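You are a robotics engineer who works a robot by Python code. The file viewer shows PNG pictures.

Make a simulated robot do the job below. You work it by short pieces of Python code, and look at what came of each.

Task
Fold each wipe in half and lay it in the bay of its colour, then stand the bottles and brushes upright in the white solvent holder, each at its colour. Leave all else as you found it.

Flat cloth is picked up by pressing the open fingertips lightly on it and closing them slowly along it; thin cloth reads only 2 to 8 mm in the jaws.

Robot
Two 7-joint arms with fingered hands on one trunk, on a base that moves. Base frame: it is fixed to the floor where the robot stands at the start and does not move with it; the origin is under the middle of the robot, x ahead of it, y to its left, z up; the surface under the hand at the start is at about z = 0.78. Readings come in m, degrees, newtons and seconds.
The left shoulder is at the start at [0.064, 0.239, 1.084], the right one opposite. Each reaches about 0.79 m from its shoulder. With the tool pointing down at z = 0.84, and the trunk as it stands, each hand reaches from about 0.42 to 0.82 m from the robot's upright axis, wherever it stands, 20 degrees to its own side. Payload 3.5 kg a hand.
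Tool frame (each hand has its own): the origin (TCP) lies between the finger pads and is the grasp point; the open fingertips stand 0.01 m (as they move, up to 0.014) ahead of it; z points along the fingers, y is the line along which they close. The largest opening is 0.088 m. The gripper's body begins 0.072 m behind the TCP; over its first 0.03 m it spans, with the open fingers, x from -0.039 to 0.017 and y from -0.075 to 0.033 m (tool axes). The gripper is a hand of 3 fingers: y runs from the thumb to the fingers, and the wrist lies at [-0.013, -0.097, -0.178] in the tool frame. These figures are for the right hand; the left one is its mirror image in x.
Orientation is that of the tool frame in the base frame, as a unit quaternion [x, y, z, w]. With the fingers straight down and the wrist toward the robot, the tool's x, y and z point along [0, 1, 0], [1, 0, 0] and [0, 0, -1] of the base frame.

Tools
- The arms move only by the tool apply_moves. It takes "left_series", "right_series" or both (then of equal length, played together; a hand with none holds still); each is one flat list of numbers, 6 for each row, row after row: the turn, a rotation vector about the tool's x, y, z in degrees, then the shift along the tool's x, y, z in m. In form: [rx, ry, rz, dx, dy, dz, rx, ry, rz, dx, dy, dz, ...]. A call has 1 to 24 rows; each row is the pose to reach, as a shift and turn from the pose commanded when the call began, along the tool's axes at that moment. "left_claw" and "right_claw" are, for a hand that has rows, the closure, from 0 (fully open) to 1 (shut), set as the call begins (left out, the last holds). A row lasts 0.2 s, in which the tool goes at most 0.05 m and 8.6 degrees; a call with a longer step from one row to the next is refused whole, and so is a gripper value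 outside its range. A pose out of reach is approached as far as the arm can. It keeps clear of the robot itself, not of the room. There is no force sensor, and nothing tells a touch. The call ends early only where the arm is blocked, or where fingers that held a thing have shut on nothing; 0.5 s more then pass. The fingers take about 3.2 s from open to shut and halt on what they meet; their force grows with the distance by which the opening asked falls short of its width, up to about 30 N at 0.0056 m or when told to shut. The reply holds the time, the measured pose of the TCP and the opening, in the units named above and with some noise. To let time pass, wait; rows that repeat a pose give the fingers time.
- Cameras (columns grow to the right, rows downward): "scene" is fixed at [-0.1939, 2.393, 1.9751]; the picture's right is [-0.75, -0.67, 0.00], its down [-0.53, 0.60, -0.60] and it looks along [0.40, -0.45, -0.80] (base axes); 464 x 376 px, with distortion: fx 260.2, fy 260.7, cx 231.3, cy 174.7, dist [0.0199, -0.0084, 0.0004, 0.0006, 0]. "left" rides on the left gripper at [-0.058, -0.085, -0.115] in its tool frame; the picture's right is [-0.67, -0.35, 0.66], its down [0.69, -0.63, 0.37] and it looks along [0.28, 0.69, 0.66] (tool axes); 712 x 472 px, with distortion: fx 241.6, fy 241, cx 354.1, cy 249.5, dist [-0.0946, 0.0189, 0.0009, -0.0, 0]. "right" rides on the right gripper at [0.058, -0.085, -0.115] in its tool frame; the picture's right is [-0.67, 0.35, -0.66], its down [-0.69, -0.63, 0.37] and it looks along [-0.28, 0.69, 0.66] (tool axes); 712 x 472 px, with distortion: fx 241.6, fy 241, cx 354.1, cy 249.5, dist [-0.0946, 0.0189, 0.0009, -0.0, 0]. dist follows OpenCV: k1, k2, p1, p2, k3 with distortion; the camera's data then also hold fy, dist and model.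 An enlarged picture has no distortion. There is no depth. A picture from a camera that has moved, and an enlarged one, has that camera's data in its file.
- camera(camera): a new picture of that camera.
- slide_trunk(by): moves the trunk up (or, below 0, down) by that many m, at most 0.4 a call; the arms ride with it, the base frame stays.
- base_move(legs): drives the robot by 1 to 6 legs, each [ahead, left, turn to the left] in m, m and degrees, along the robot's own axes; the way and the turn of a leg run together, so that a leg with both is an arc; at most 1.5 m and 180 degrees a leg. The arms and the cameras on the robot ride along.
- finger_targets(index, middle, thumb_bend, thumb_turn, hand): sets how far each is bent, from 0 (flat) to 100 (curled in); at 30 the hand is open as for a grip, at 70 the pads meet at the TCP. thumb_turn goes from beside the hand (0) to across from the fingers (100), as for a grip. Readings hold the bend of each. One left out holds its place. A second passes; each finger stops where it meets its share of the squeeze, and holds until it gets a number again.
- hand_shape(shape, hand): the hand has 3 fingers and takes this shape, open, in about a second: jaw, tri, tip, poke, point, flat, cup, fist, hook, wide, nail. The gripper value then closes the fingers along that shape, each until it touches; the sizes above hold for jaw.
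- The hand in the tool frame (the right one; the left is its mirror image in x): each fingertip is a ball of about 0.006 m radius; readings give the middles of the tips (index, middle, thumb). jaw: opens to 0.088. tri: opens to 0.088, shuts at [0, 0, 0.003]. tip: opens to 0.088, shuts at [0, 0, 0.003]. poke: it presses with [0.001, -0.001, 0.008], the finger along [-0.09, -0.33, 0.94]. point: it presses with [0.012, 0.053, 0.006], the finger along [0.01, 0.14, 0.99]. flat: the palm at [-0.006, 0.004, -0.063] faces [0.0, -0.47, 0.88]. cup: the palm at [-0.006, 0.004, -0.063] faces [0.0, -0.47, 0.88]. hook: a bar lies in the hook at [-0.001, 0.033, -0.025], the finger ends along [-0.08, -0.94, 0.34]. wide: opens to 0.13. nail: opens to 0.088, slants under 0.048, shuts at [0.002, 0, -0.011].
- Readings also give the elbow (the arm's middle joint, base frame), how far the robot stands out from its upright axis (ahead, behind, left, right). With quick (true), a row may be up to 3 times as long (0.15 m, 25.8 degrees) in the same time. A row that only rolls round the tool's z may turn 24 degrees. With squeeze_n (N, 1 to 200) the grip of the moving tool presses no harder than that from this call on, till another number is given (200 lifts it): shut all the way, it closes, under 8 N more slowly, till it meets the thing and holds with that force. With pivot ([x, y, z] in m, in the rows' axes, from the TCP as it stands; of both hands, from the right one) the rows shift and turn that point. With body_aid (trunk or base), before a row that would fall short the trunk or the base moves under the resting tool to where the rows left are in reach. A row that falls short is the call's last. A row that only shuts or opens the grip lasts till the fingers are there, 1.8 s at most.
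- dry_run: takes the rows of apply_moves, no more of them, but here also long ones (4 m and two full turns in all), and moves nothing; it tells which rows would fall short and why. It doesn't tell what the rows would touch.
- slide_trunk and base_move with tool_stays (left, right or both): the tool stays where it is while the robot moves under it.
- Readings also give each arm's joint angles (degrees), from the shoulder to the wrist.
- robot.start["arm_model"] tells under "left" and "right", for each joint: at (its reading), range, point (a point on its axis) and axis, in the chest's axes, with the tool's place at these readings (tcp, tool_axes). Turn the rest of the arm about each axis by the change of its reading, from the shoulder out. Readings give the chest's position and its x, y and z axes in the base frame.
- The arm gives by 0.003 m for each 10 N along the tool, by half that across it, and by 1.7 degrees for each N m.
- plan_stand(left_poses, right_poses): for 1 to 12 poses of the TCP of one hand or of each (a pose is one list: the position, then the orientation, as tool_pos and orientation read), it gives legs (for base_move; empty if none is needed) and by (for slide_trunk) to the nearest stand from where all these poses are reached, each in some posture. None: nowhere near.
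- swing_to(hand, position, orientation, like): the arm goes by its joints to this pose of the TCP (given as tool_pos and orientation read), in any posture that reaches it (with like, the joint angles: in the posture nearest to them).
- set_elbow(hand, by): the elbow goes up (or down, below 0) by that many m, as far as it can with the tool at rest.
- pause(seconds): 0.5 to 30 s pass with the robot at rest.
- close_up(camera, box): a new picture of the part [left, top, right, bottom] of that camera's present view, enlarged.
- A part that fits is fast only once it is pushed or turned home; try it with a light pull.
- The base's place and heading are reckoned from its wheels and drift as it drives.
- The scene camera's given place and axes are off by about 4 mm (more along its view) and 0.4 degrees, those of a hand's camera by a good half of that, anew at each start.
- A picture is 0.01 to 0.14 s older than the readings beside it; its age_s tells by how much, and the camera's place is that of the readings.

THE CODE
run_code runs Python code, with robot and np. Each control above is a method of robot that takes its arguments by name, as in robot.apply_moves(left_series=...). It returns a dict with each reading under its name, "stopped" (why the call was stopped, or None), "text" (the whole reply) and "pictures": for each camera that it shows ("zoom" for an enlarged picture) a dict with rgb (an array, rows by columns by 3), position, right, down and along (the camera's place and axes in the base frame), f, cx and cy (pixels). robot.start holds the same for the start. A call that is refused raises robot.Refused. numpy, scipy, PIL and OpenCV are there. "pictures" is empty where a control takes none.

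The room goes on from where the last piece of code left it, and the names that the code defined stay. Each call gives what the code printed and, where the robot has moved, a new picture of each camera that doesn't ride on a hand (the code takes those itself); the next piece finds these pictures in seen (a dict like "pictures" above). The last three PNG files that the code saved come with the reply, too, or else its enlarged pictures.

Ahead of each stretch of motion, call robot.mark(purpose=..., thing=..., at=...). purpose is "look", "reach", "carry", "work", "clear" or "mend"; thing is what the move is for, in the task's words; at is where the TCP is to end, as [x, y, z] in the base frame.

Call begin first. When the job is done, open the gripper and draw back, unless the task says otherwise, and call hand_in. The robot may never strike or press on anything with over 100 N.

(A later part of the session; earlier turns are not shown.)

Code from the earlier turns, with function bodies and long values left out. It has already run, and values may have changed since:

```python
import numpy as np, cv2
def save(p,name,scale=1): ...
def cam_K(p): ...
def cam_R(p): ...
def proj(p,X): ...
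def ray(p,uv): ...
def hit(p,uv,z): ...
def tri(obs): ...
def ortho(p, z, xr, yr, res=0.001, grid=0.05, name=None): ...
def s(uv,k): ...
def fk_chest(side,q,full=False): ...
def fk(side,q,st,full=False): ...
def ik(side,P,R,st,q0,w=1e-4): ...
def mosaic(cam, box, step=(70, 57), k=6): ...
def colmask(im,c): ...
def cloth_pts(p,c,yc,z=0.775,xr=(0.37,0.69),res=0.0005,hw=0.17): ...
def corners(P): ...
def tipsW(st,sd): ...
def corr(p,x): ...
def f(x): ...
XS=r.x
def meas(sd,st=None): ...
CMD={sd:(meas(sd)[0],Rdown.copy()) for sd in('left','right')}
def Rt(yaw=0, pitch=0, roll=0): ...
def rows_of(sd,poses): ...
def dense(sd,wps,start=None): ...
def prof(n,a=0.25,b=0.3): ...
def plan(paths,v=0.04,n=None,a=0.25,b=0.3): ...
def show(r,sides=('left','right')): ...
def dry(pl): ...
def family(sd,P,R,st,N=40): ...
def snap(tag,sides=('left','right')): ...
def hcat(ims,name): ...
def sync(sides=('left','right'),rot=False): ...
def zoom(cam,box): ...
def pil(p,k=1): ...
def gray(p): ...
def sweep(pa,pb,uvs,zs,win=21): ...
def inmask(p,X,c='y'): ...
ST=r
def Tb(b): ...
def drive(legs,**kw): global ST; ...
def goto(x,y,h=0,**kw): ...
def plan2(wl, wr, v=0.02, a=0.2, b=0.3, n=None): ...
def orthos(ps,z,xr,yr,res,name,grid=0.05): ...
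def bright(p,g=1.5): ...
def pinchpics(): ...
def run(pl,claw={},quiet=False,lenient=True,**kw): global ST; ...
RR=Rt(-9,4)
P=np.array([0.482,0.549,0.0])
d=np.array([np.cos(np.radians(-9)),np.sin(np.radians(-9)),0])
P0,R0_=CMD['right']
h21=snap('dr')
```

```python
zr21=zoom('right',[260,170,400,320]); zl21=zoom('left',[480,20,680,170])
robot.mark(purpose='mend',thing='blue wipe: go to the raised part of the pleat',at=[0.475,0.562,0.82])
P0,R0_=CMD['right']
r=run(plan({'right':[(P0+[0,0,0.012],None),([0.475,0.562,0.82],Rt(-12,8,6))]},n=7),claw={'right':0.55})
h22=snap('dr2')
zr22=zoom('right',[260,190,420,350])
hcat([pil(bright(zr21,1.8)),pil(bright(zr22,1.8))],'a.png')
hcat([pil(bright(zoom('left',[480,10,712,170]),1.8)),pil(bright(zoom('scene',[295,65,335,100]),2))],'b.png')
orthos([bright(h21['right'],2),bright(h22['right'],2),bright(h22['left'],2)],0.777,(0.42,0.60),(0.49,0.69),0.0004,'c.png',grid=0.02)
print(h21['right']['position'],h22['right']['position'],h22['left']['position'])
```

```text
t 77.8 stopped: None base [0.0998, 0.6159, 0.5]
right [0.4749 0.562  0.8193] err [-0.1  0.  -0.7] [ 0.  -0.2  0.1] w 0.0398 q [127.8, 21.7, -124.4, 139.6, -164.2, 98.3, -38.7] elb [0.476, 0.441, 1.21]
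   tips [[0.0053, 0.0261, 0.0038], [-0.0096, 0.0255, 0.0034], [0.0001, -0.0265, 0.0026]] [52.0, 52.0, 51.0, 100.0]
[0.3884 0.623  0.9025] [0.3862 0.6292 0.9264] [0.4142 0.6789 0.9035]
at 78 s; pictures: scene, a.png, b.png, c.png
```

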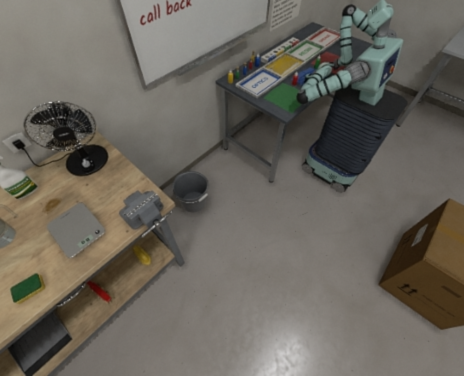

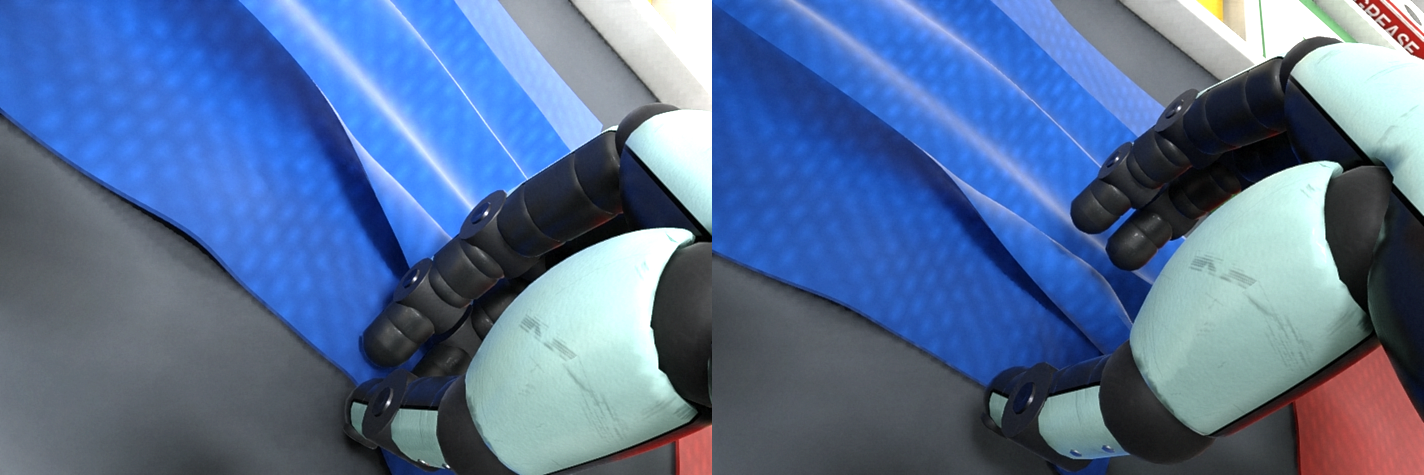

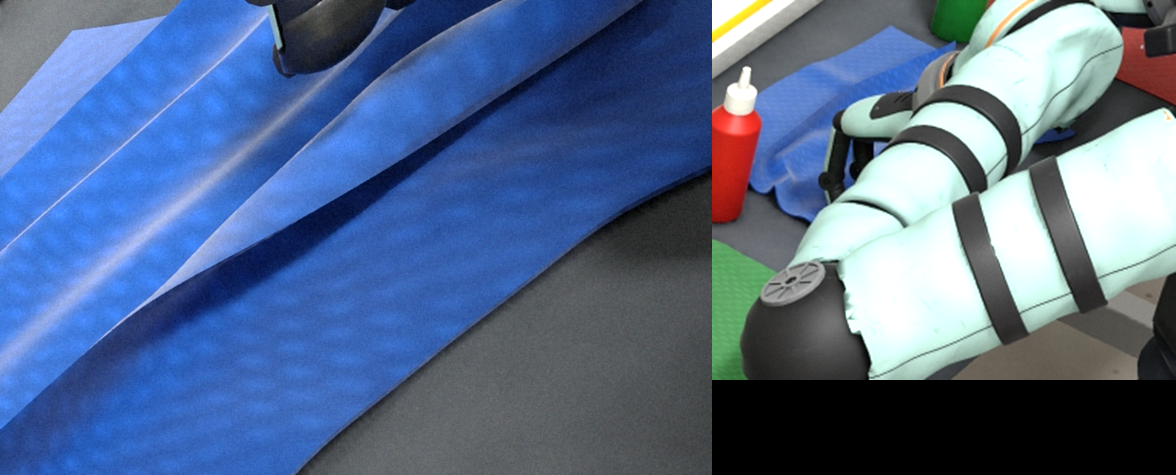

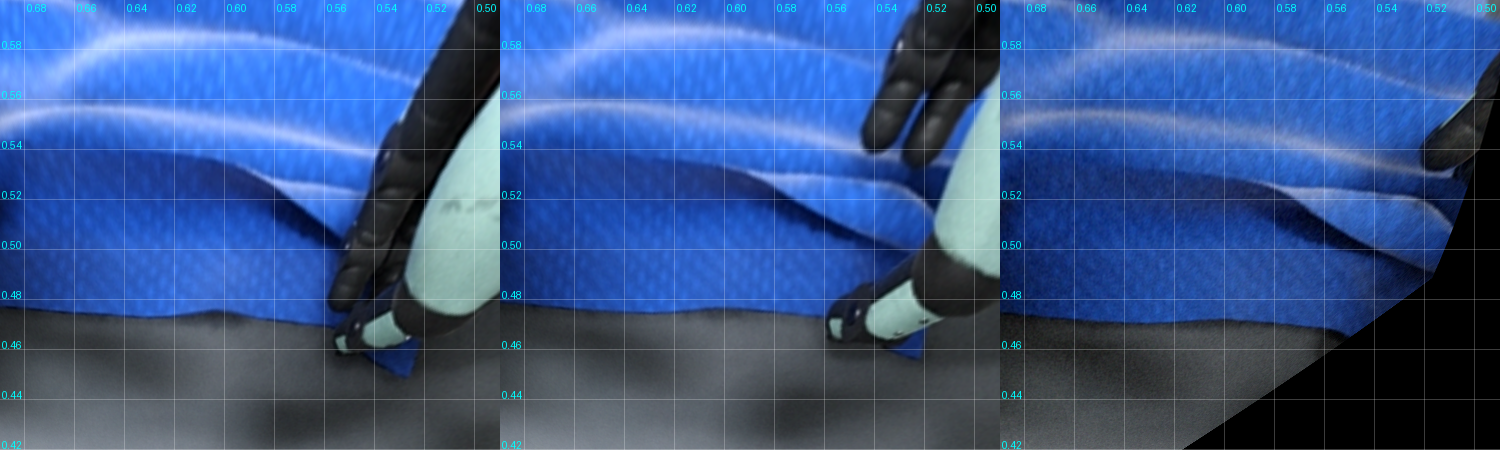

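```python
zl22=zoom('left',[480,10,712,170])
print(tri([(zl22,(150,300)),(zr22,(950-712,170))]))
for u in[(330,122),(370,85),(430,45),(300,222),(420,148),(560,58),(250,150),(150,225)]:
    print(u,[hit(zl22,u,z)[:2] for z in(0.78,0.787,0.794)])
for u in[(1000,215),(1050,240),(1100,275),(1020,265),(1060,320),(1050,210),(950,130)]:
    print(u,[hit(zr22,(u[0]-712,u[1]),z)[:2] for z in(0.78,0.787,0.794)])
```

```text
(array([0.5077, 0.5949, 0.799 ]), [0.0019083217977497993, 0.001908321797749714])
(330, 122) [array([0.5194, 0.5389]), array([0.5134, 0.5468]), array([0.5075, 0.5547])]
(370, 85) [array([0.5185, 0.531 ]), array([0.5126, 0.5394]), array([0.5066, 0.5478])]
(430, 45) [array([0.5145, 0.5235]), array([0.5088, 0.5323]), array([0.5031, 0.5411])]
(300, 222) [array([0.5071, 0.5614]), array([0.5019, 0.568 ]), array([0.4966, 0.5747])]
(420, 148) [array([0.4994, 0.5461]), array([0.4946, 0.5536]), array([0.4897, 0.5611])]
(560, 58) [array([0.4923, 0.5302]), array([0.4878, 0.5386]), array([0.4834, 0.5471])]
(250, 150) [array([0.5306, 0.5443]), array([0.524 , 0.5519]), array([0.5174, 0.5595])]
(150, 225) [array([0.5378, 0.5629]), array([0.5308, 0.5694]), array([0.5238, 0.576 ])]
(1000, 215) [array([0.5233, 0.5702]), array([0.5168, 0.573 ]), array([0.5102, 0.5758])]
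(1050, 240) [array([0.5248, 0.5521]), array([0.5182, 0.5558]), array([0.5115, 0.5595])]
(1100, 275) [array([0.5226, 0.5321]), array([0.5161, 0.5367]), array([0.5096, 0.5414])]
(1020, 265) [array([0.5103, 0.56  ]), array([0.5044, 0.5633]), array([0.4985, 0.5666])]
(1060, 320) [array([0.4997, 0.5437]), array([0.4943, 0.5477]), array([0.4889, 0.5518])]
(1050, 210) [array([0.536 , 0.5543]), array([0.5289, 0.5579]), array([0.5217, 0.5615])]
(950, 130) [array([0.5434, 0.5934]), array([0.5359, 0.5951]), array([0.5283, 0.5968])]
at 78 s; pictures: 196_zoom.png
```

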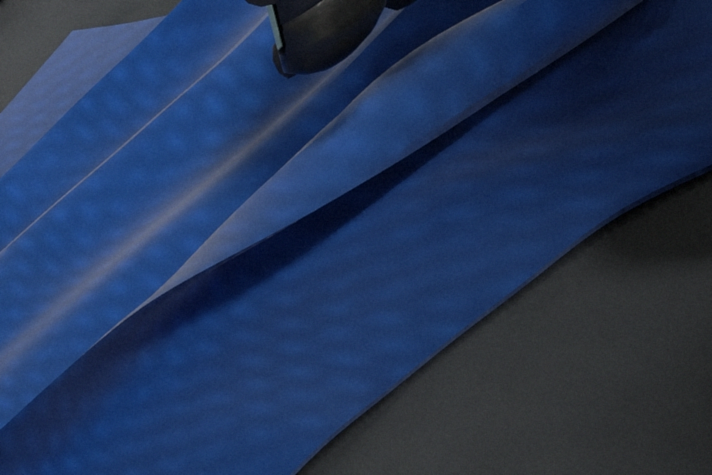

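```python
RR=Rt(-12,1,3)
robot.mark(purpose='mend',thing='blue wipe: pinch the standing pleat',at=[0.505,0.559,0.7885])
r=run(plan({'right':[([0.503,0.56,0.812],RR),([0.505,0.559,0.80],RR),([0.505,0.559,0.7885],RR)]},v=0.013,b=0.5),lenient=False)
hcat([pil(bright(zoom('left',[500,10,712,160]),1.8)),pil(bright(zoom('right',[242,210,422,400])))],'d.png')
r=run({'right':[CMD['right']]},claw={'right':0.975})
h23=snap('pinch')
hcat([pil(bright(zoom('left',[520,0,712,140]),1.8)),pil(bright(zoom('right',[275,230,405,350]),1.8))],'a.png')
hcat([pil(bright(h23['left'])),pil(bright(h23['right']))],'b.png')
```

```text
t 79.5 stopped: None base [0.0998, 0.6159, 0.5]
right [0.5046 0.5591 0.7898] err [-0.4  0.1  1.3] [-0.   0.1  0. ] w 0.0398 q [122.4, 27.9, -125.0, 131.0, -158.1, 84.7, -47.3] elb [0.487, 0.402, 1.192]
   tips [[0.0053, 0.0261, 0.0038], [-0.0088, 0.0254, 0.003], [-0.0008, -0.0265, 0.0021]] [52.0, 52.0, 51.0, 100.0]
t 81.2 stopped: None base [0.0998, 0.6159, 0.5]
right [0.5046 0.5593 0.7893] err [-0.4  0.3  0.8] [0.1 0.1 0. ] w 0.012 q [122.4, 28.0, -125.0, 130.9, -158.1, 84.6, -47.4] elb [0.487, 0.402, 1.192]
   tips [[0.0046, 0.0019, 0.0014], [-0.0093, 0.0085, -0.001], [-0.0016, -0.0062, -0.001]] [72.0, 71.0, 64.0, 100.0]
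at 82 s; pictures: scene, d.png, a.png, b.png
```

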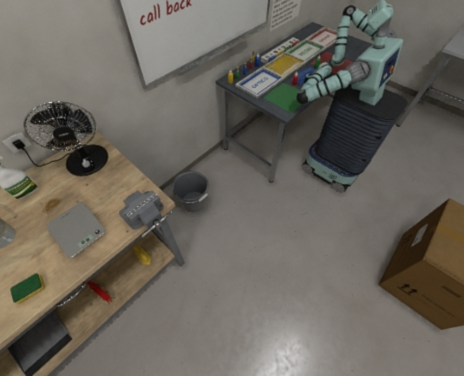

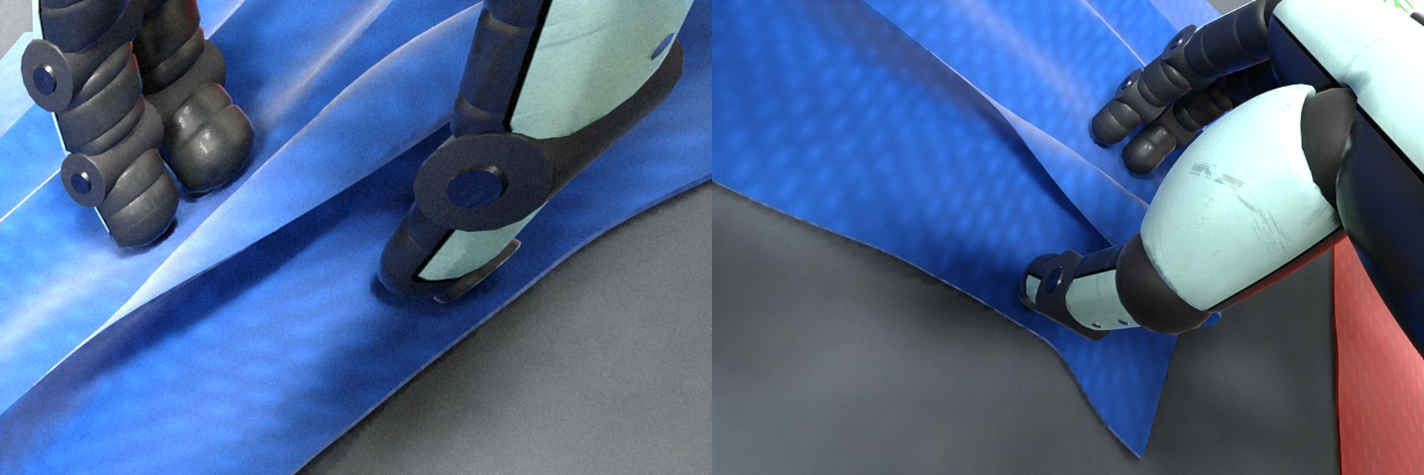

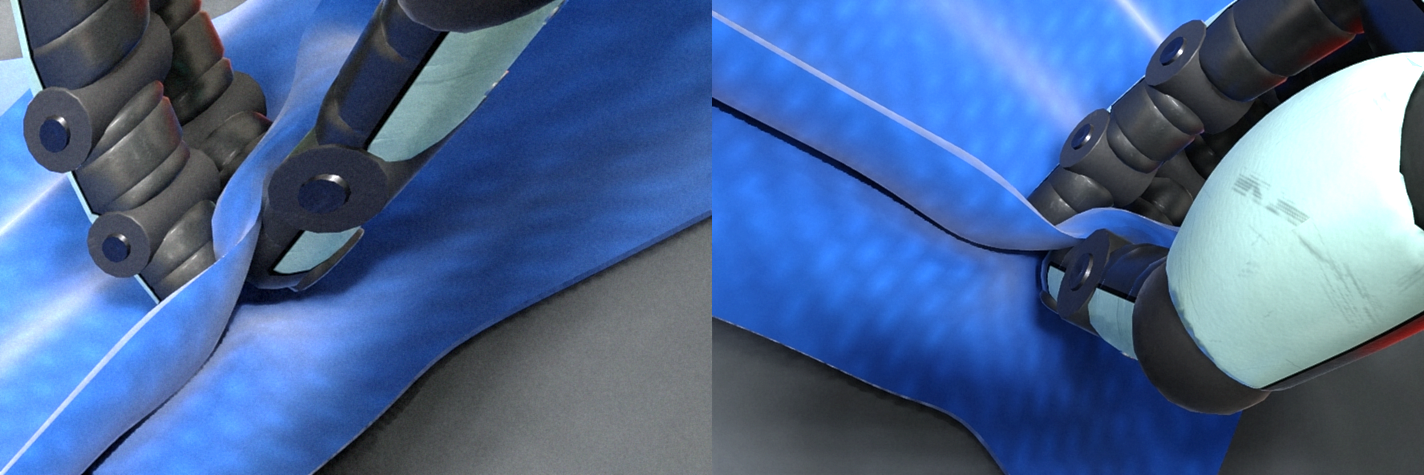

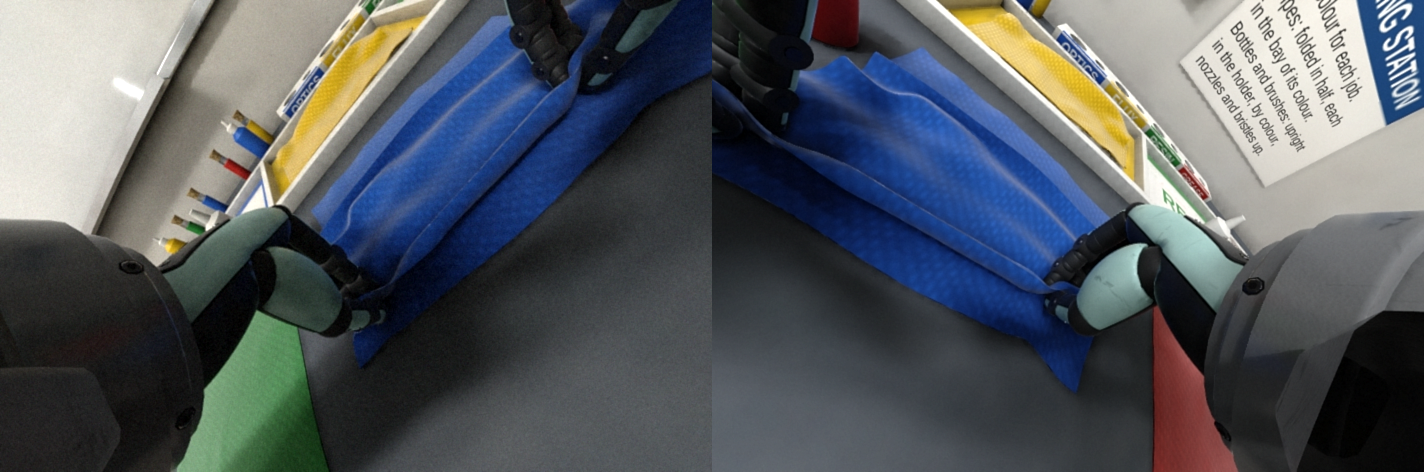

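```python
robot.mark(purpose='carry',thing='blue wipe',at=[0.68,0.72,1.09])
RL=Rt(-2,0);RR=Rt(-4,0,3)
wl=[([0.508,0.729,0.82],None),([0.56,0.725,0.93],RL),([0.67,0.712,1.09],RL)]
wr=[([0.507,0.559,0.82],None),([0.56,0.555,0.93],RR),([0.67,0.542,1.09],RR)]
pl=plan2(wl,wr,v=0.03,a=0.5); rr=dry(pl)
r=run(pl)
h24=snap('liftb')
hcat([pil(bright(h24['left'])),pil(bright(h24['right']))],'b.png')
save(bright(zoom('scene',[270,10,340,90])),'a.png',2)
```

```text
every row is in reach
left fingertips at the last pose, as now bent (base frame): [[0.67, 0.705, 1.085], [0.669, 0.72, 1.084], [0.657, 0.711, 1.085]]
right fingertips at the last pose, as now bent (base frame): [[0.67, 0.546, 1.087], [0.677, 0.532, 1.089], [0.664, 0.538, 1.089]]
t 85.6 stopped: None base [0.0998, 0.6159, 0.5]
left [0.6711 0.7116 1.0889] err [ 1.1 -0.4 -1.1] [ 0.2  0.1 -0.3] w 0.0 q [95.9, 43.5, -39.0, 97.1, 109.2, -135.0, 107.6] elb [0.481, 0.952, 1.115]
   tips [[-0.0068, 0.0009, 0.0033], [0.0089, -0.001, 0.0047], [0.0001, -0.0137, 0.0031]] [71.0, 72.0, 68.0, 100.0]
right [0.6704 0.5412 1.0889] err [ 0.4 -0.8 -1.1] [0.3 0.  0. ] w 0.0 q [147.3, 54.0, -115.1, 98.3, -100.8, 69.0, -122.9] elb [0.394, 0.301, 1.318]
   tips [[0.0049, -0.0011, 0.0015], [-0.0088, 0.0086, 0.003], [-0.0039, -0.01, 0.0027]] [71.0, 67.0, 69.0, 100.0]
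at 86 s; pictures: scene, b.png, a.png
```

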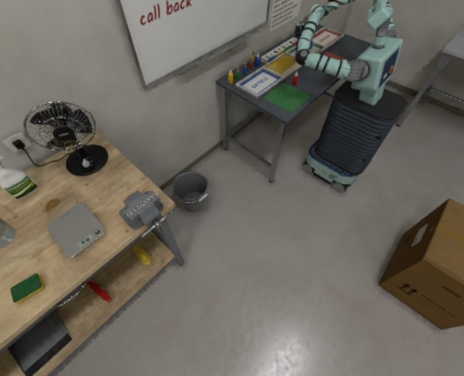

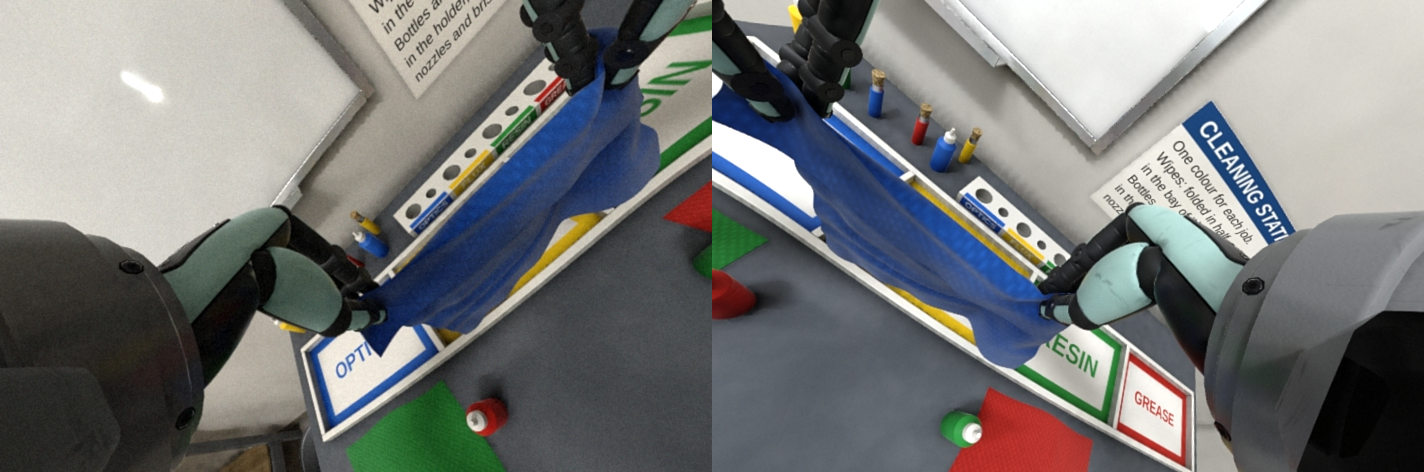

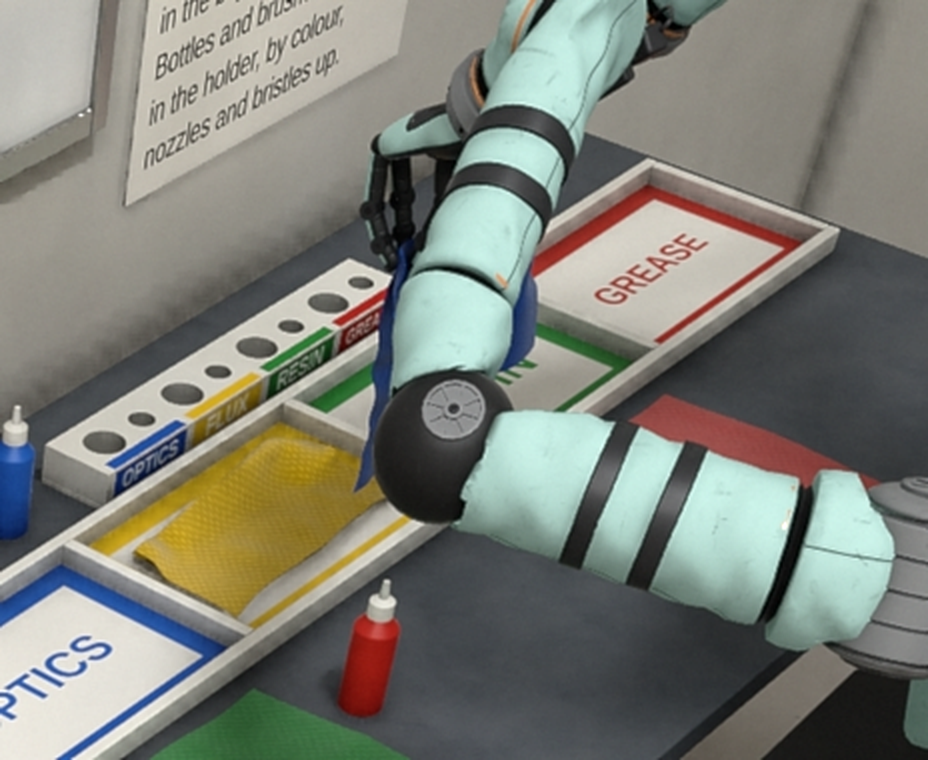

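```python
robot.mark(purpose='carry',thing='blue wipe',at=[0.67,1.023,1.09])
r=goto(0.105,0.93); sync(rot=True)
h25=snap('atb')
hcat([pil(bright(h25['left'])),pil(bright(h25['right']))],'b.png')
zs2=corr(zoom('scene',[235,25,315,105]),XS); save(bright(zs2),'a.png',2)
orthos([bright(h25['left']),bright(h25['right'])],0.776,(0.38,1.08),(0.6,1.2),0.0009,'c.png')
```

```text
t 89.0 stopped: None base [0.1002, 0.9335, 0.8]
left [0.6747 1.0293 1.0882] err [ 4.8 -3.3 -1.8] [ 0.2 -0.  -0.2] w 0.0 q [95.8, 43.5, -39.0, 97.2, 109.0, -134.9, 107.6] elb [0.483, 1.268, 1.114]
   tips [[-0.0068, 0.0009, 0.0033], [0.0089, -0.001, 0.0047], [0.0001, -0.0137, 0.0031]] [71.0, 72.0, 68.0, 100.0]
right [0.6748 0.8589 1.0894] err [ 4.  -3.7 -0.6] [0.  0.  0.1] w 0.0 q [147.4, 53.9, -115.2, 98.2, -100.7, 69.2, -123.1] elb [0.399, 0.617, 1.318]
   tips [[0.0049, -0.0011, 0.0015], [-0.0088, 0.0086, 0.003], [-0.0039, -0.01, 0.0027]] [71.0, 67.0, 69.0, 100.0]
at 90 s; pictures: scene, b.png, a.png, c.png
```

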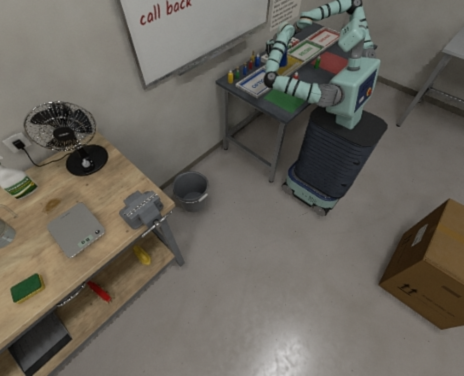

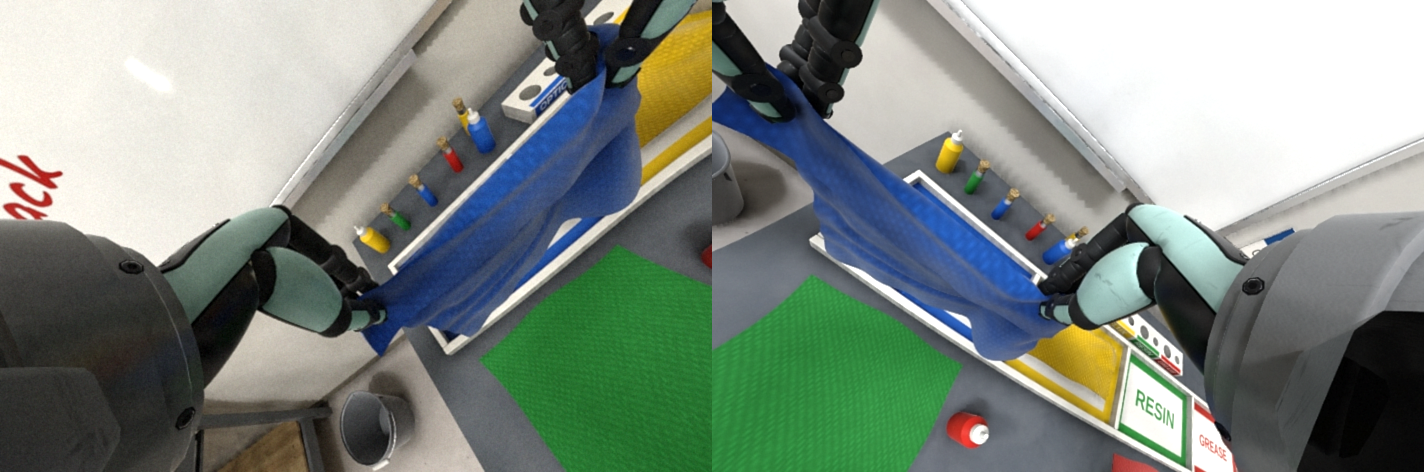

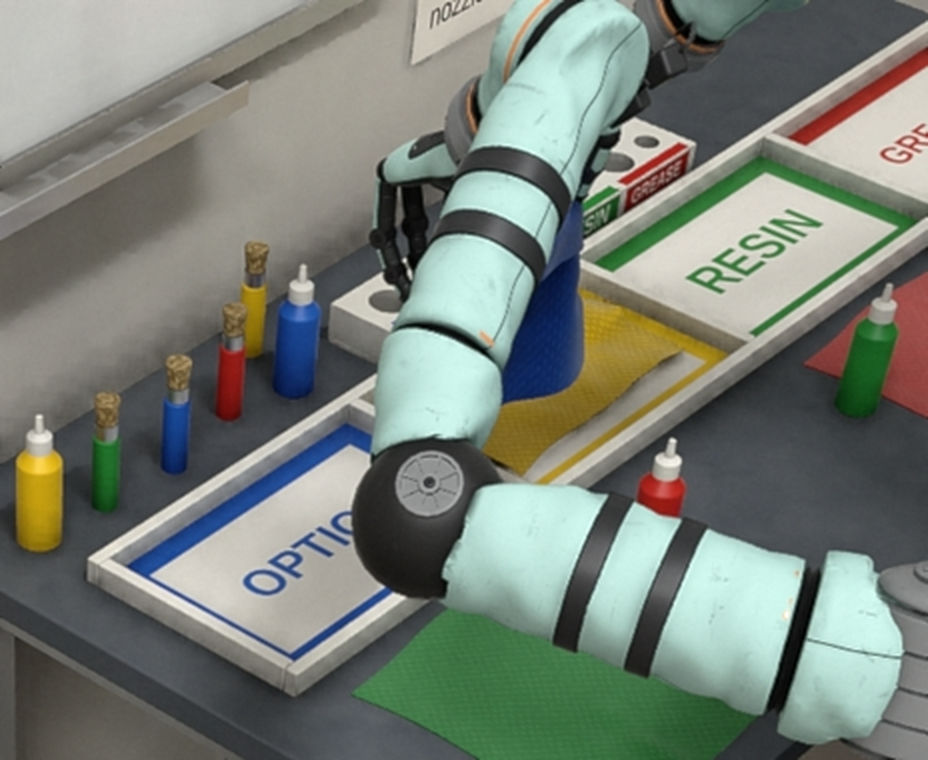

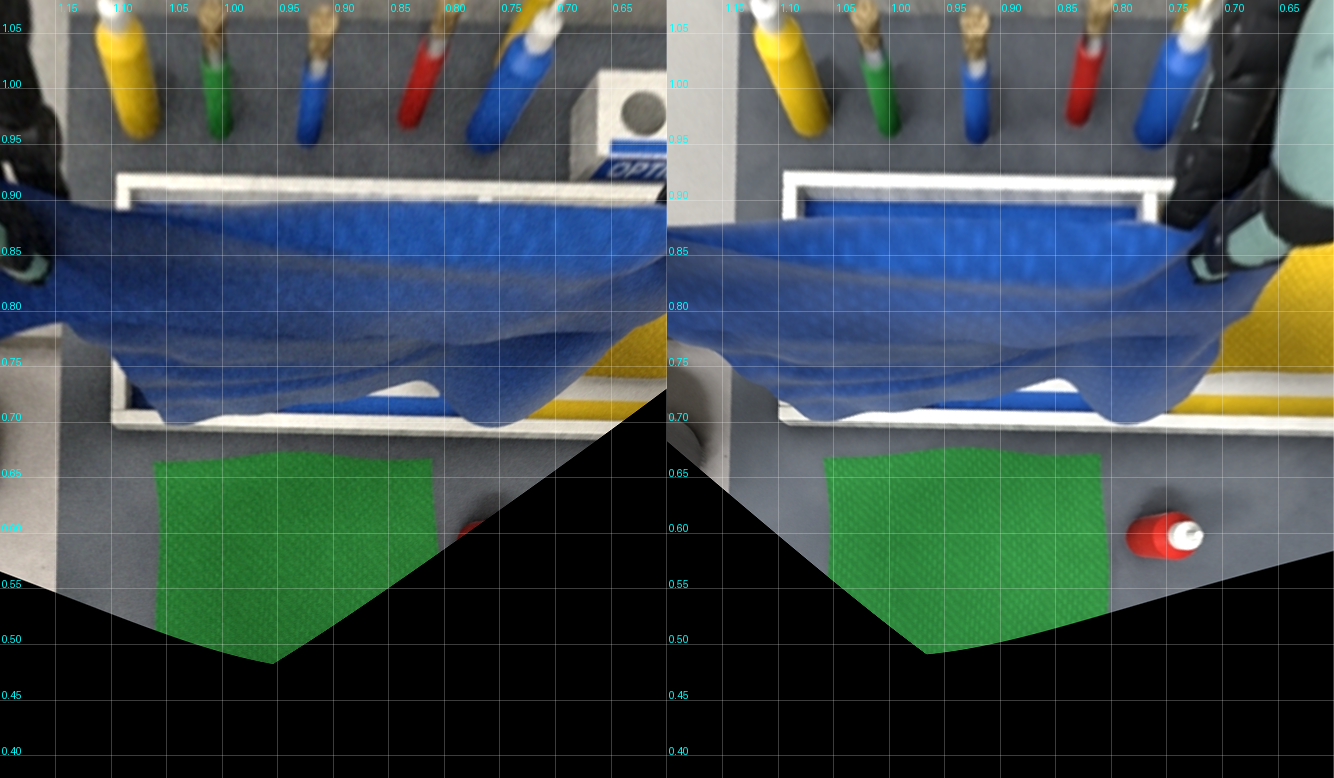

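```python
yl,yr=1.022,0.852
def RLp(p): return Rt(-1.5,p)
def RRp(p): return Rt(-1.5,p,3)
wl=[([0.672,yl,1.02],RLp(0)),([0.685,yl,0.988],RLp(0)),([0.725,yl,0.968],RLp(0)),([0.785,yl,0.93],RLp(2)),([0.845,yl,0.885],RLp(4))]
wr=[([0.668,yr,1.005],RRp(0)),([0.681,yr,0.971],RRp(0)),([0.721,yr,0.952],RRp(0)),([0.78,yr,0.915],RRp(2)),([0.838,yr,0.873],RRp(4))]
pl=plan2(wl,wr,v=0.02); print(len(pl['left'])); rr=dry(pl)
robot.mark(purpose='work',thing='blue wipe: lay its lower half in the blue bay',at=wl[-1][0])
r=run(pl)
h26=snap('lb1')
hcat([pil(bright(h26['left'])),pil(bright(h26['right']))],'b.png')
zs2=corr(zoom('scene',[235,50,295,105]),XS); save(bright(zs2),'a.png',2)
orthos([bright(h26['left']),bright(h26['right']),bright(zs2)],0.778,(0.64,0.95),(0.75,1.11),0.0007,'c.png')
```

```text
20
every row is in reach
left fingertips at the last pose, as now bent (base frame): [[0.845, 1.015, 0.882], [0.844, 1.03, 0.881], [0.831, 1.021, 0.881]]
right fingertips at the last pose, as now bent (base frame): [[0.836, 0.856, 0.872], [0.847, 0.842, 0.871], [0.828, 0.847, 0.869]]
t 95.0 stopped: None base [0.1002, 0.9333, 0.8]
left [0.8458 1.0206 0.885 ] err [ 0.8 -1.4  0. ] [ 0.1  0.3 -0. ] w 0.0 q [84.0, 23.1, -41.6, 52.8, 57.6, -80.5, 60.6] elb [0.491, 1.186, 1.018]
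   tips [[-0.0068, 0.0009, 0.0033], [0.0089, -0.001, 0.0047], [0.0001, -0.0137, 0.0031]] [71.0, 72.0, 68.0, 100.0]
right [0.8377 0.8513 0.8729] err [-0.3 -0.7 -0.1] [-0.   0.2 -0.1] w 0.0 q [112.4, 32.9, -114.6, 59.7, -108.7, 44.6, -123.0] elb [0.502, 0.681, 1.15]
   tips [[0.0049, -0.0011, 0.0015], [-0.0088, 0.0086, 0.003], [-0.0039, -0.01, 0.0027]] [71.0, 67.0, 69.0, 100.0]
at 95 s; pictures: scene, b.png, a.png, c.png
```

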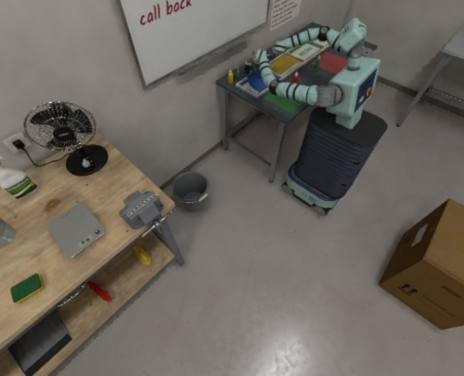

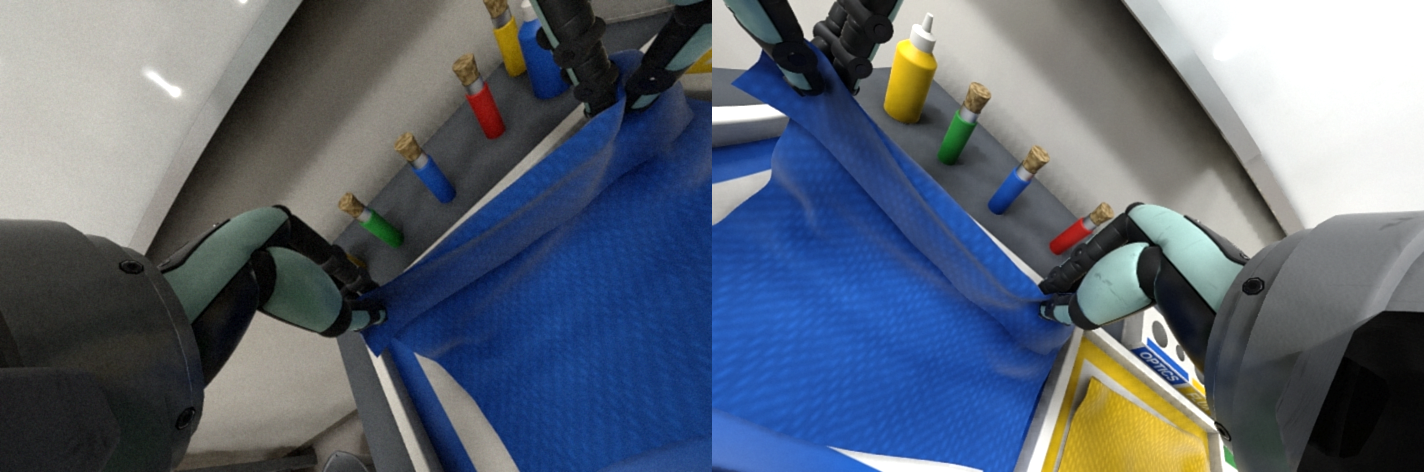

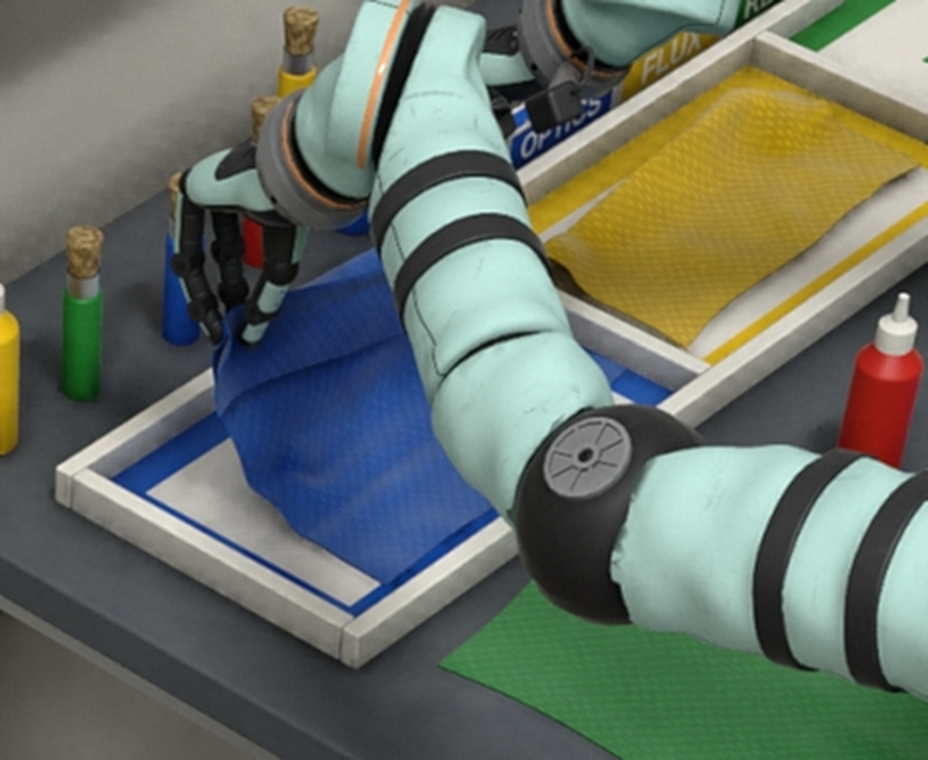

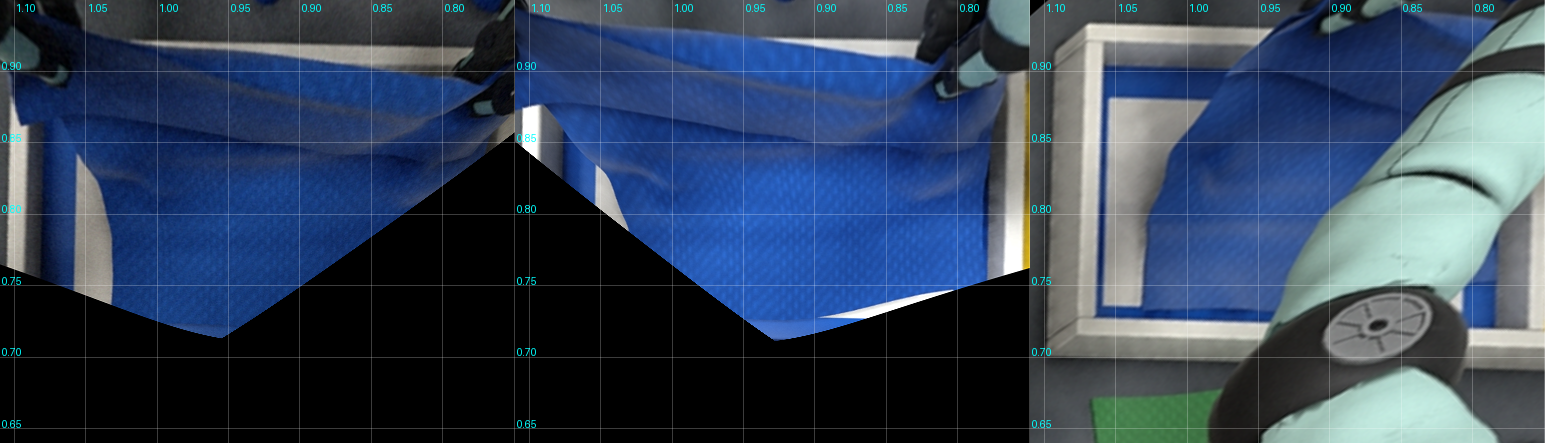

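```python
wl=[([0.842,1.016,0.862],RLp(2)),([0.815,1.009,0.843],RLp(-2)),([0.785,1.004,0.83],RLp(-5)),([0.778,1.003,0.822],RLp(-5))]
wr=[([0.848,0.847,0.852],RRp(2)),([0.835,0.841,0.837],RRp(-2)),([0.816,0.838,0.827],RRp(-5)),([0.811,0.837,0.82],RRp(-5))]
pl=plan2(wl,wr,v=0.014); print(len(pl['left'])); rr=dry(pl)
robot.mark(purpose='work',thing='blue wipe: fold the upper half back over the lower',at=wl[-1][0])
r=run(pl)
h27=snap('lb2')
hcat([pil(bright(h27['left'])),pil(bright(h27['right']))],'b.png')
zs2=corr(zoom('scene',[238,60,283,100]),XS); save(bright(zs2),'a.png',2)
orthos([bright(h27['left']),bright(h27['right']),bright(zs2)],0.778,(0.64,0.95),(0.75,1.11),0.0007,'c.png')
```

```text
10
every row is in reach
left fingertips at the last pose, as now bent (base frame): [[0.778, 0.995, 0.819], [0.777, 1.01, 0.818], [0.764, 1.002, 0.82]]
right fingertips at the last pose, as now bent (base frame): [[0.809, 0.841, 0.819], [0.819, 0.827, 0.816], [0.8, 0.832, 0.818]]
t 97.8 stopped: None base [0.1002, 0.9333, 0.8]
left [0.7778 1.0011 0.822 ] err [-0.2 -1.9  0. ] [0.1 0.  0.1] w 0.0 q [74.8, 22.5, -41.7, 65.7, 61.2, -93.1, 71.2] elb [0.474, 1.198, 0.971]
   tips [[-0.0068, 0.0009, 0.0033], [0.0089, -0.001, 0.0047], [0.0001, -0.0137, 0.0031]] [71.0, 72.0, 68.0, 100.0]
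right [0.8111 0.8359 0.8202] err [ 0.1 -1.1  0.2] [ 0.3  0.1 -0.1] w 0.0 q [107.0, 33.5, -112.5, 58.7, -101.6, 46.5, -132.6] elb [0.504, 0.67, 1.123]
   tips [[0.0049, -0.0011, 0.0015], [-0.0088, 0.0086, 0.003], [-0.0039, -0.01, 0.0027]] [71.0, 67.0, 69.0, 100.0]
at 98 s; pictures: scene, b.png, a.png, c.png
```

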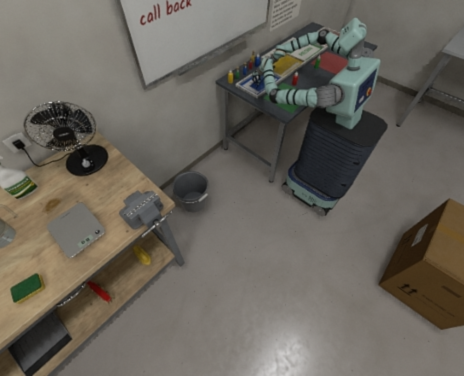

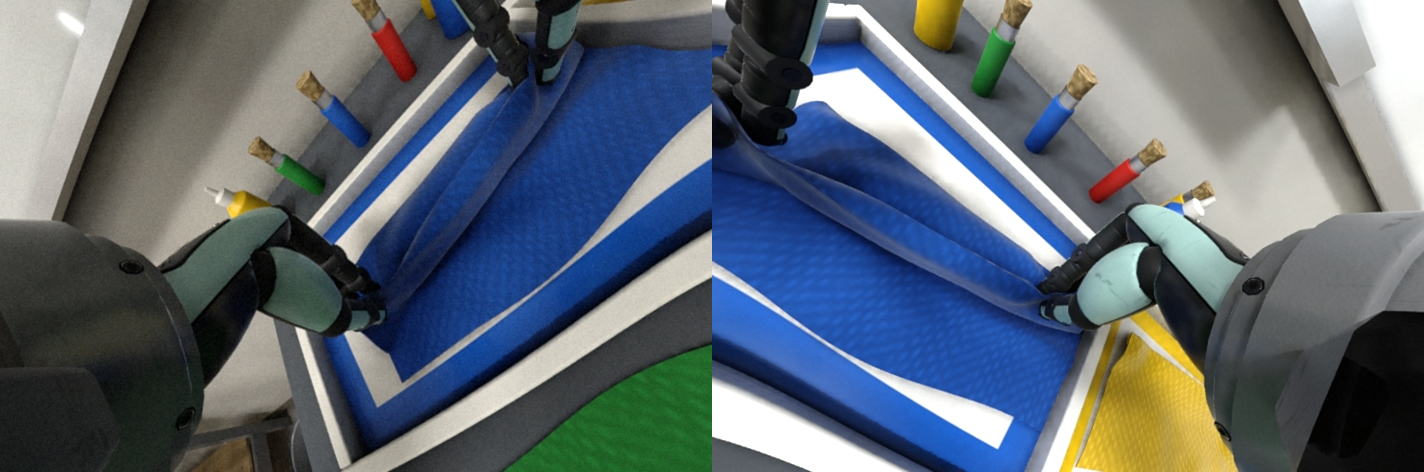

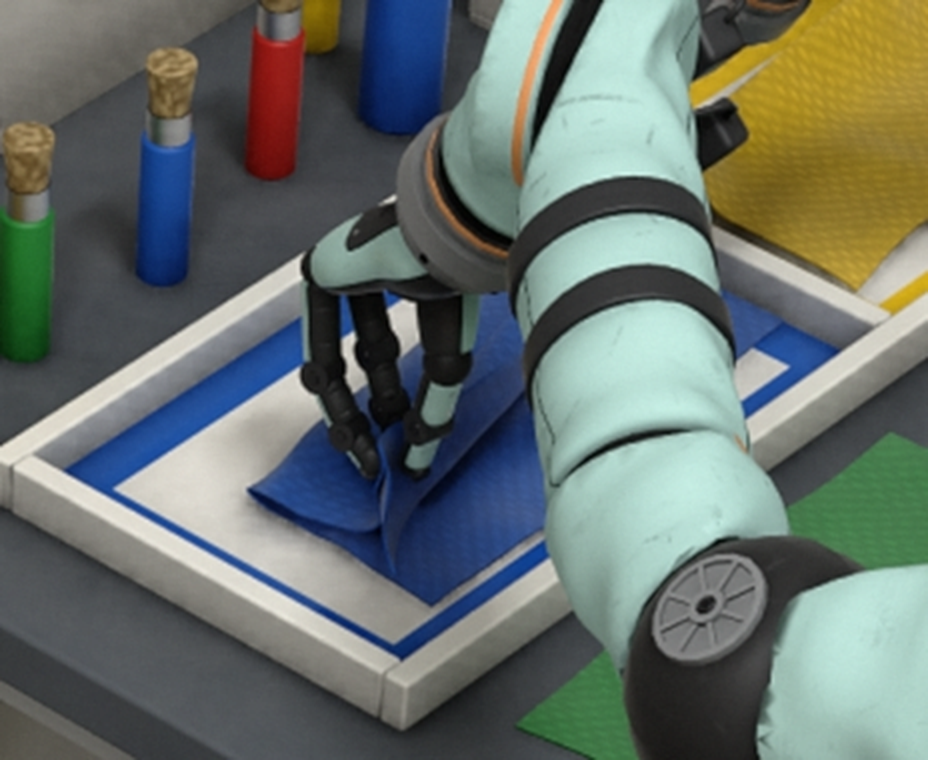

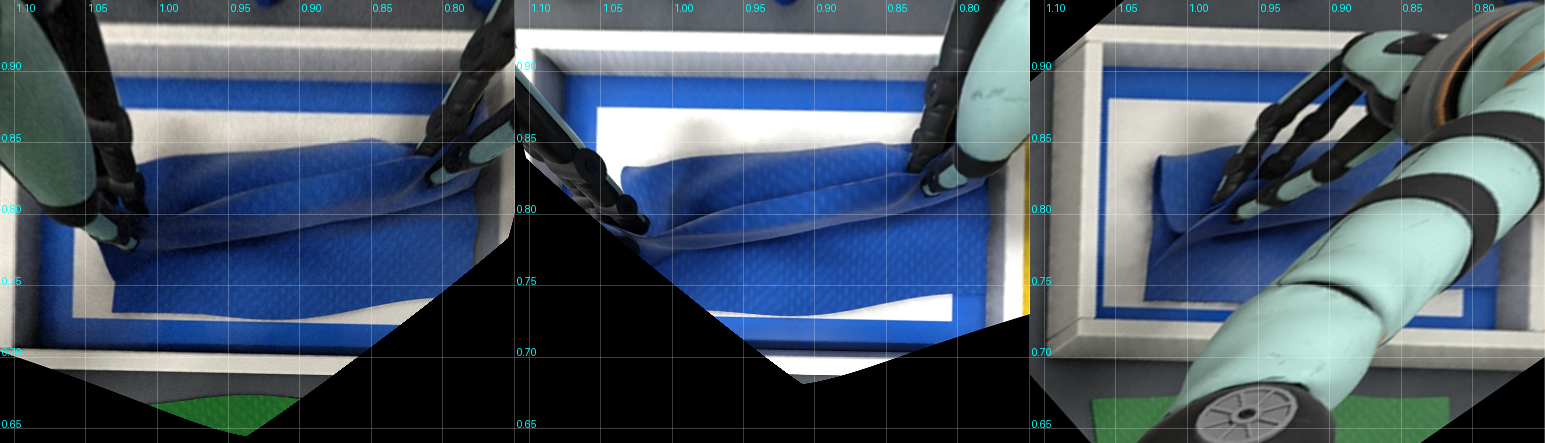

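```python
wl=[([0.80,1.005,0.85],RLp(0)),([0.845,1.006,0.872],RLp(5)),([0.872,1.006,0.866],RLp(9)),([0.88,1.006,0.85],RLp(10))]
wr=[([0.83,0.837,0.842],RRp(0)),([0.86,0.837,0.855],RRp(5)),([0.882,0.837,0.848],RRp(9)),([0.889,0.837,0.834],RRp(10))]
pl=plan2(wl,wr,v=0.018); print(len(pl['left'])); rr=dry(pl)
if 'every row' in rr['text']:
    robot.mark(purpose='mend',thing='blue wipe: move the crease to the middle',at=wl[-1][0])
    r=run(pl)
    h28=snap('lb3')
    hcat([pil(bright(h28['left'])),pil(bright(h28['right']))],'b.png')
    zs2=corr(zoom('scene',[238,60,283,100]),XS); save(bright(zs2),'a.png',2)
    orthos([bright(h28['left']),bright(h28['right']),bright(zs2)],0.778,(0.64,0.95),(0.75,1.11),0.0007,'c.png')
```

```text
10
every row is in reach
left fingertips at the last pose, as now bent (base frame): [[0.88, 0.999, 0.847], [0.88, 1.014, 0.846], [0.867, 1.005, 0.845]]
right fingertips at the last pose, as now bent (base frame): [[0.887, 0.841, 0.832], [0.898, 0.827, 0.833], [0.879, 0.832, 0.83]]
t 100.7 stopped: None base [0.1002, 0.9333, 0.8]
left [0.8803 1.0051 0.85  ] err [ 0.3 -0.9  0. ] [ 0.1  0.1 -0. ] w 0.0 q [86.0, 15.8, -44.0, 36.2, 46.6, -61.1, 54.4] elb [0.491, 1.146, 1.017]
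   tips [[-0.0068, 0.0009, 0.0033], [0.0089, -0.001, 0.0047], [0.0001, -0.0137, 0.0031]] [71.0, 72.0, 68.0, 100.0]
right [0.8893 0.8362 0.8343] err [ 0.3 -0.8  0.3] [ 0.1  0.1 -0. ] w 0.0 q [102.4, 24.2, -111.6, 37.6, -106.8, 36.4, -130.1] elb [0.507, 0.71, 1.085]
   tips [[0.0049, -0.0011, 0.0015], [-0.0088, 0.0086, 0.003], [-0.0039, -0.01, 0.0027]] [71.0, 67.0, 69.0, 100.0]
at 101 s; pictures: scene, b.png, a.png, c.png
```

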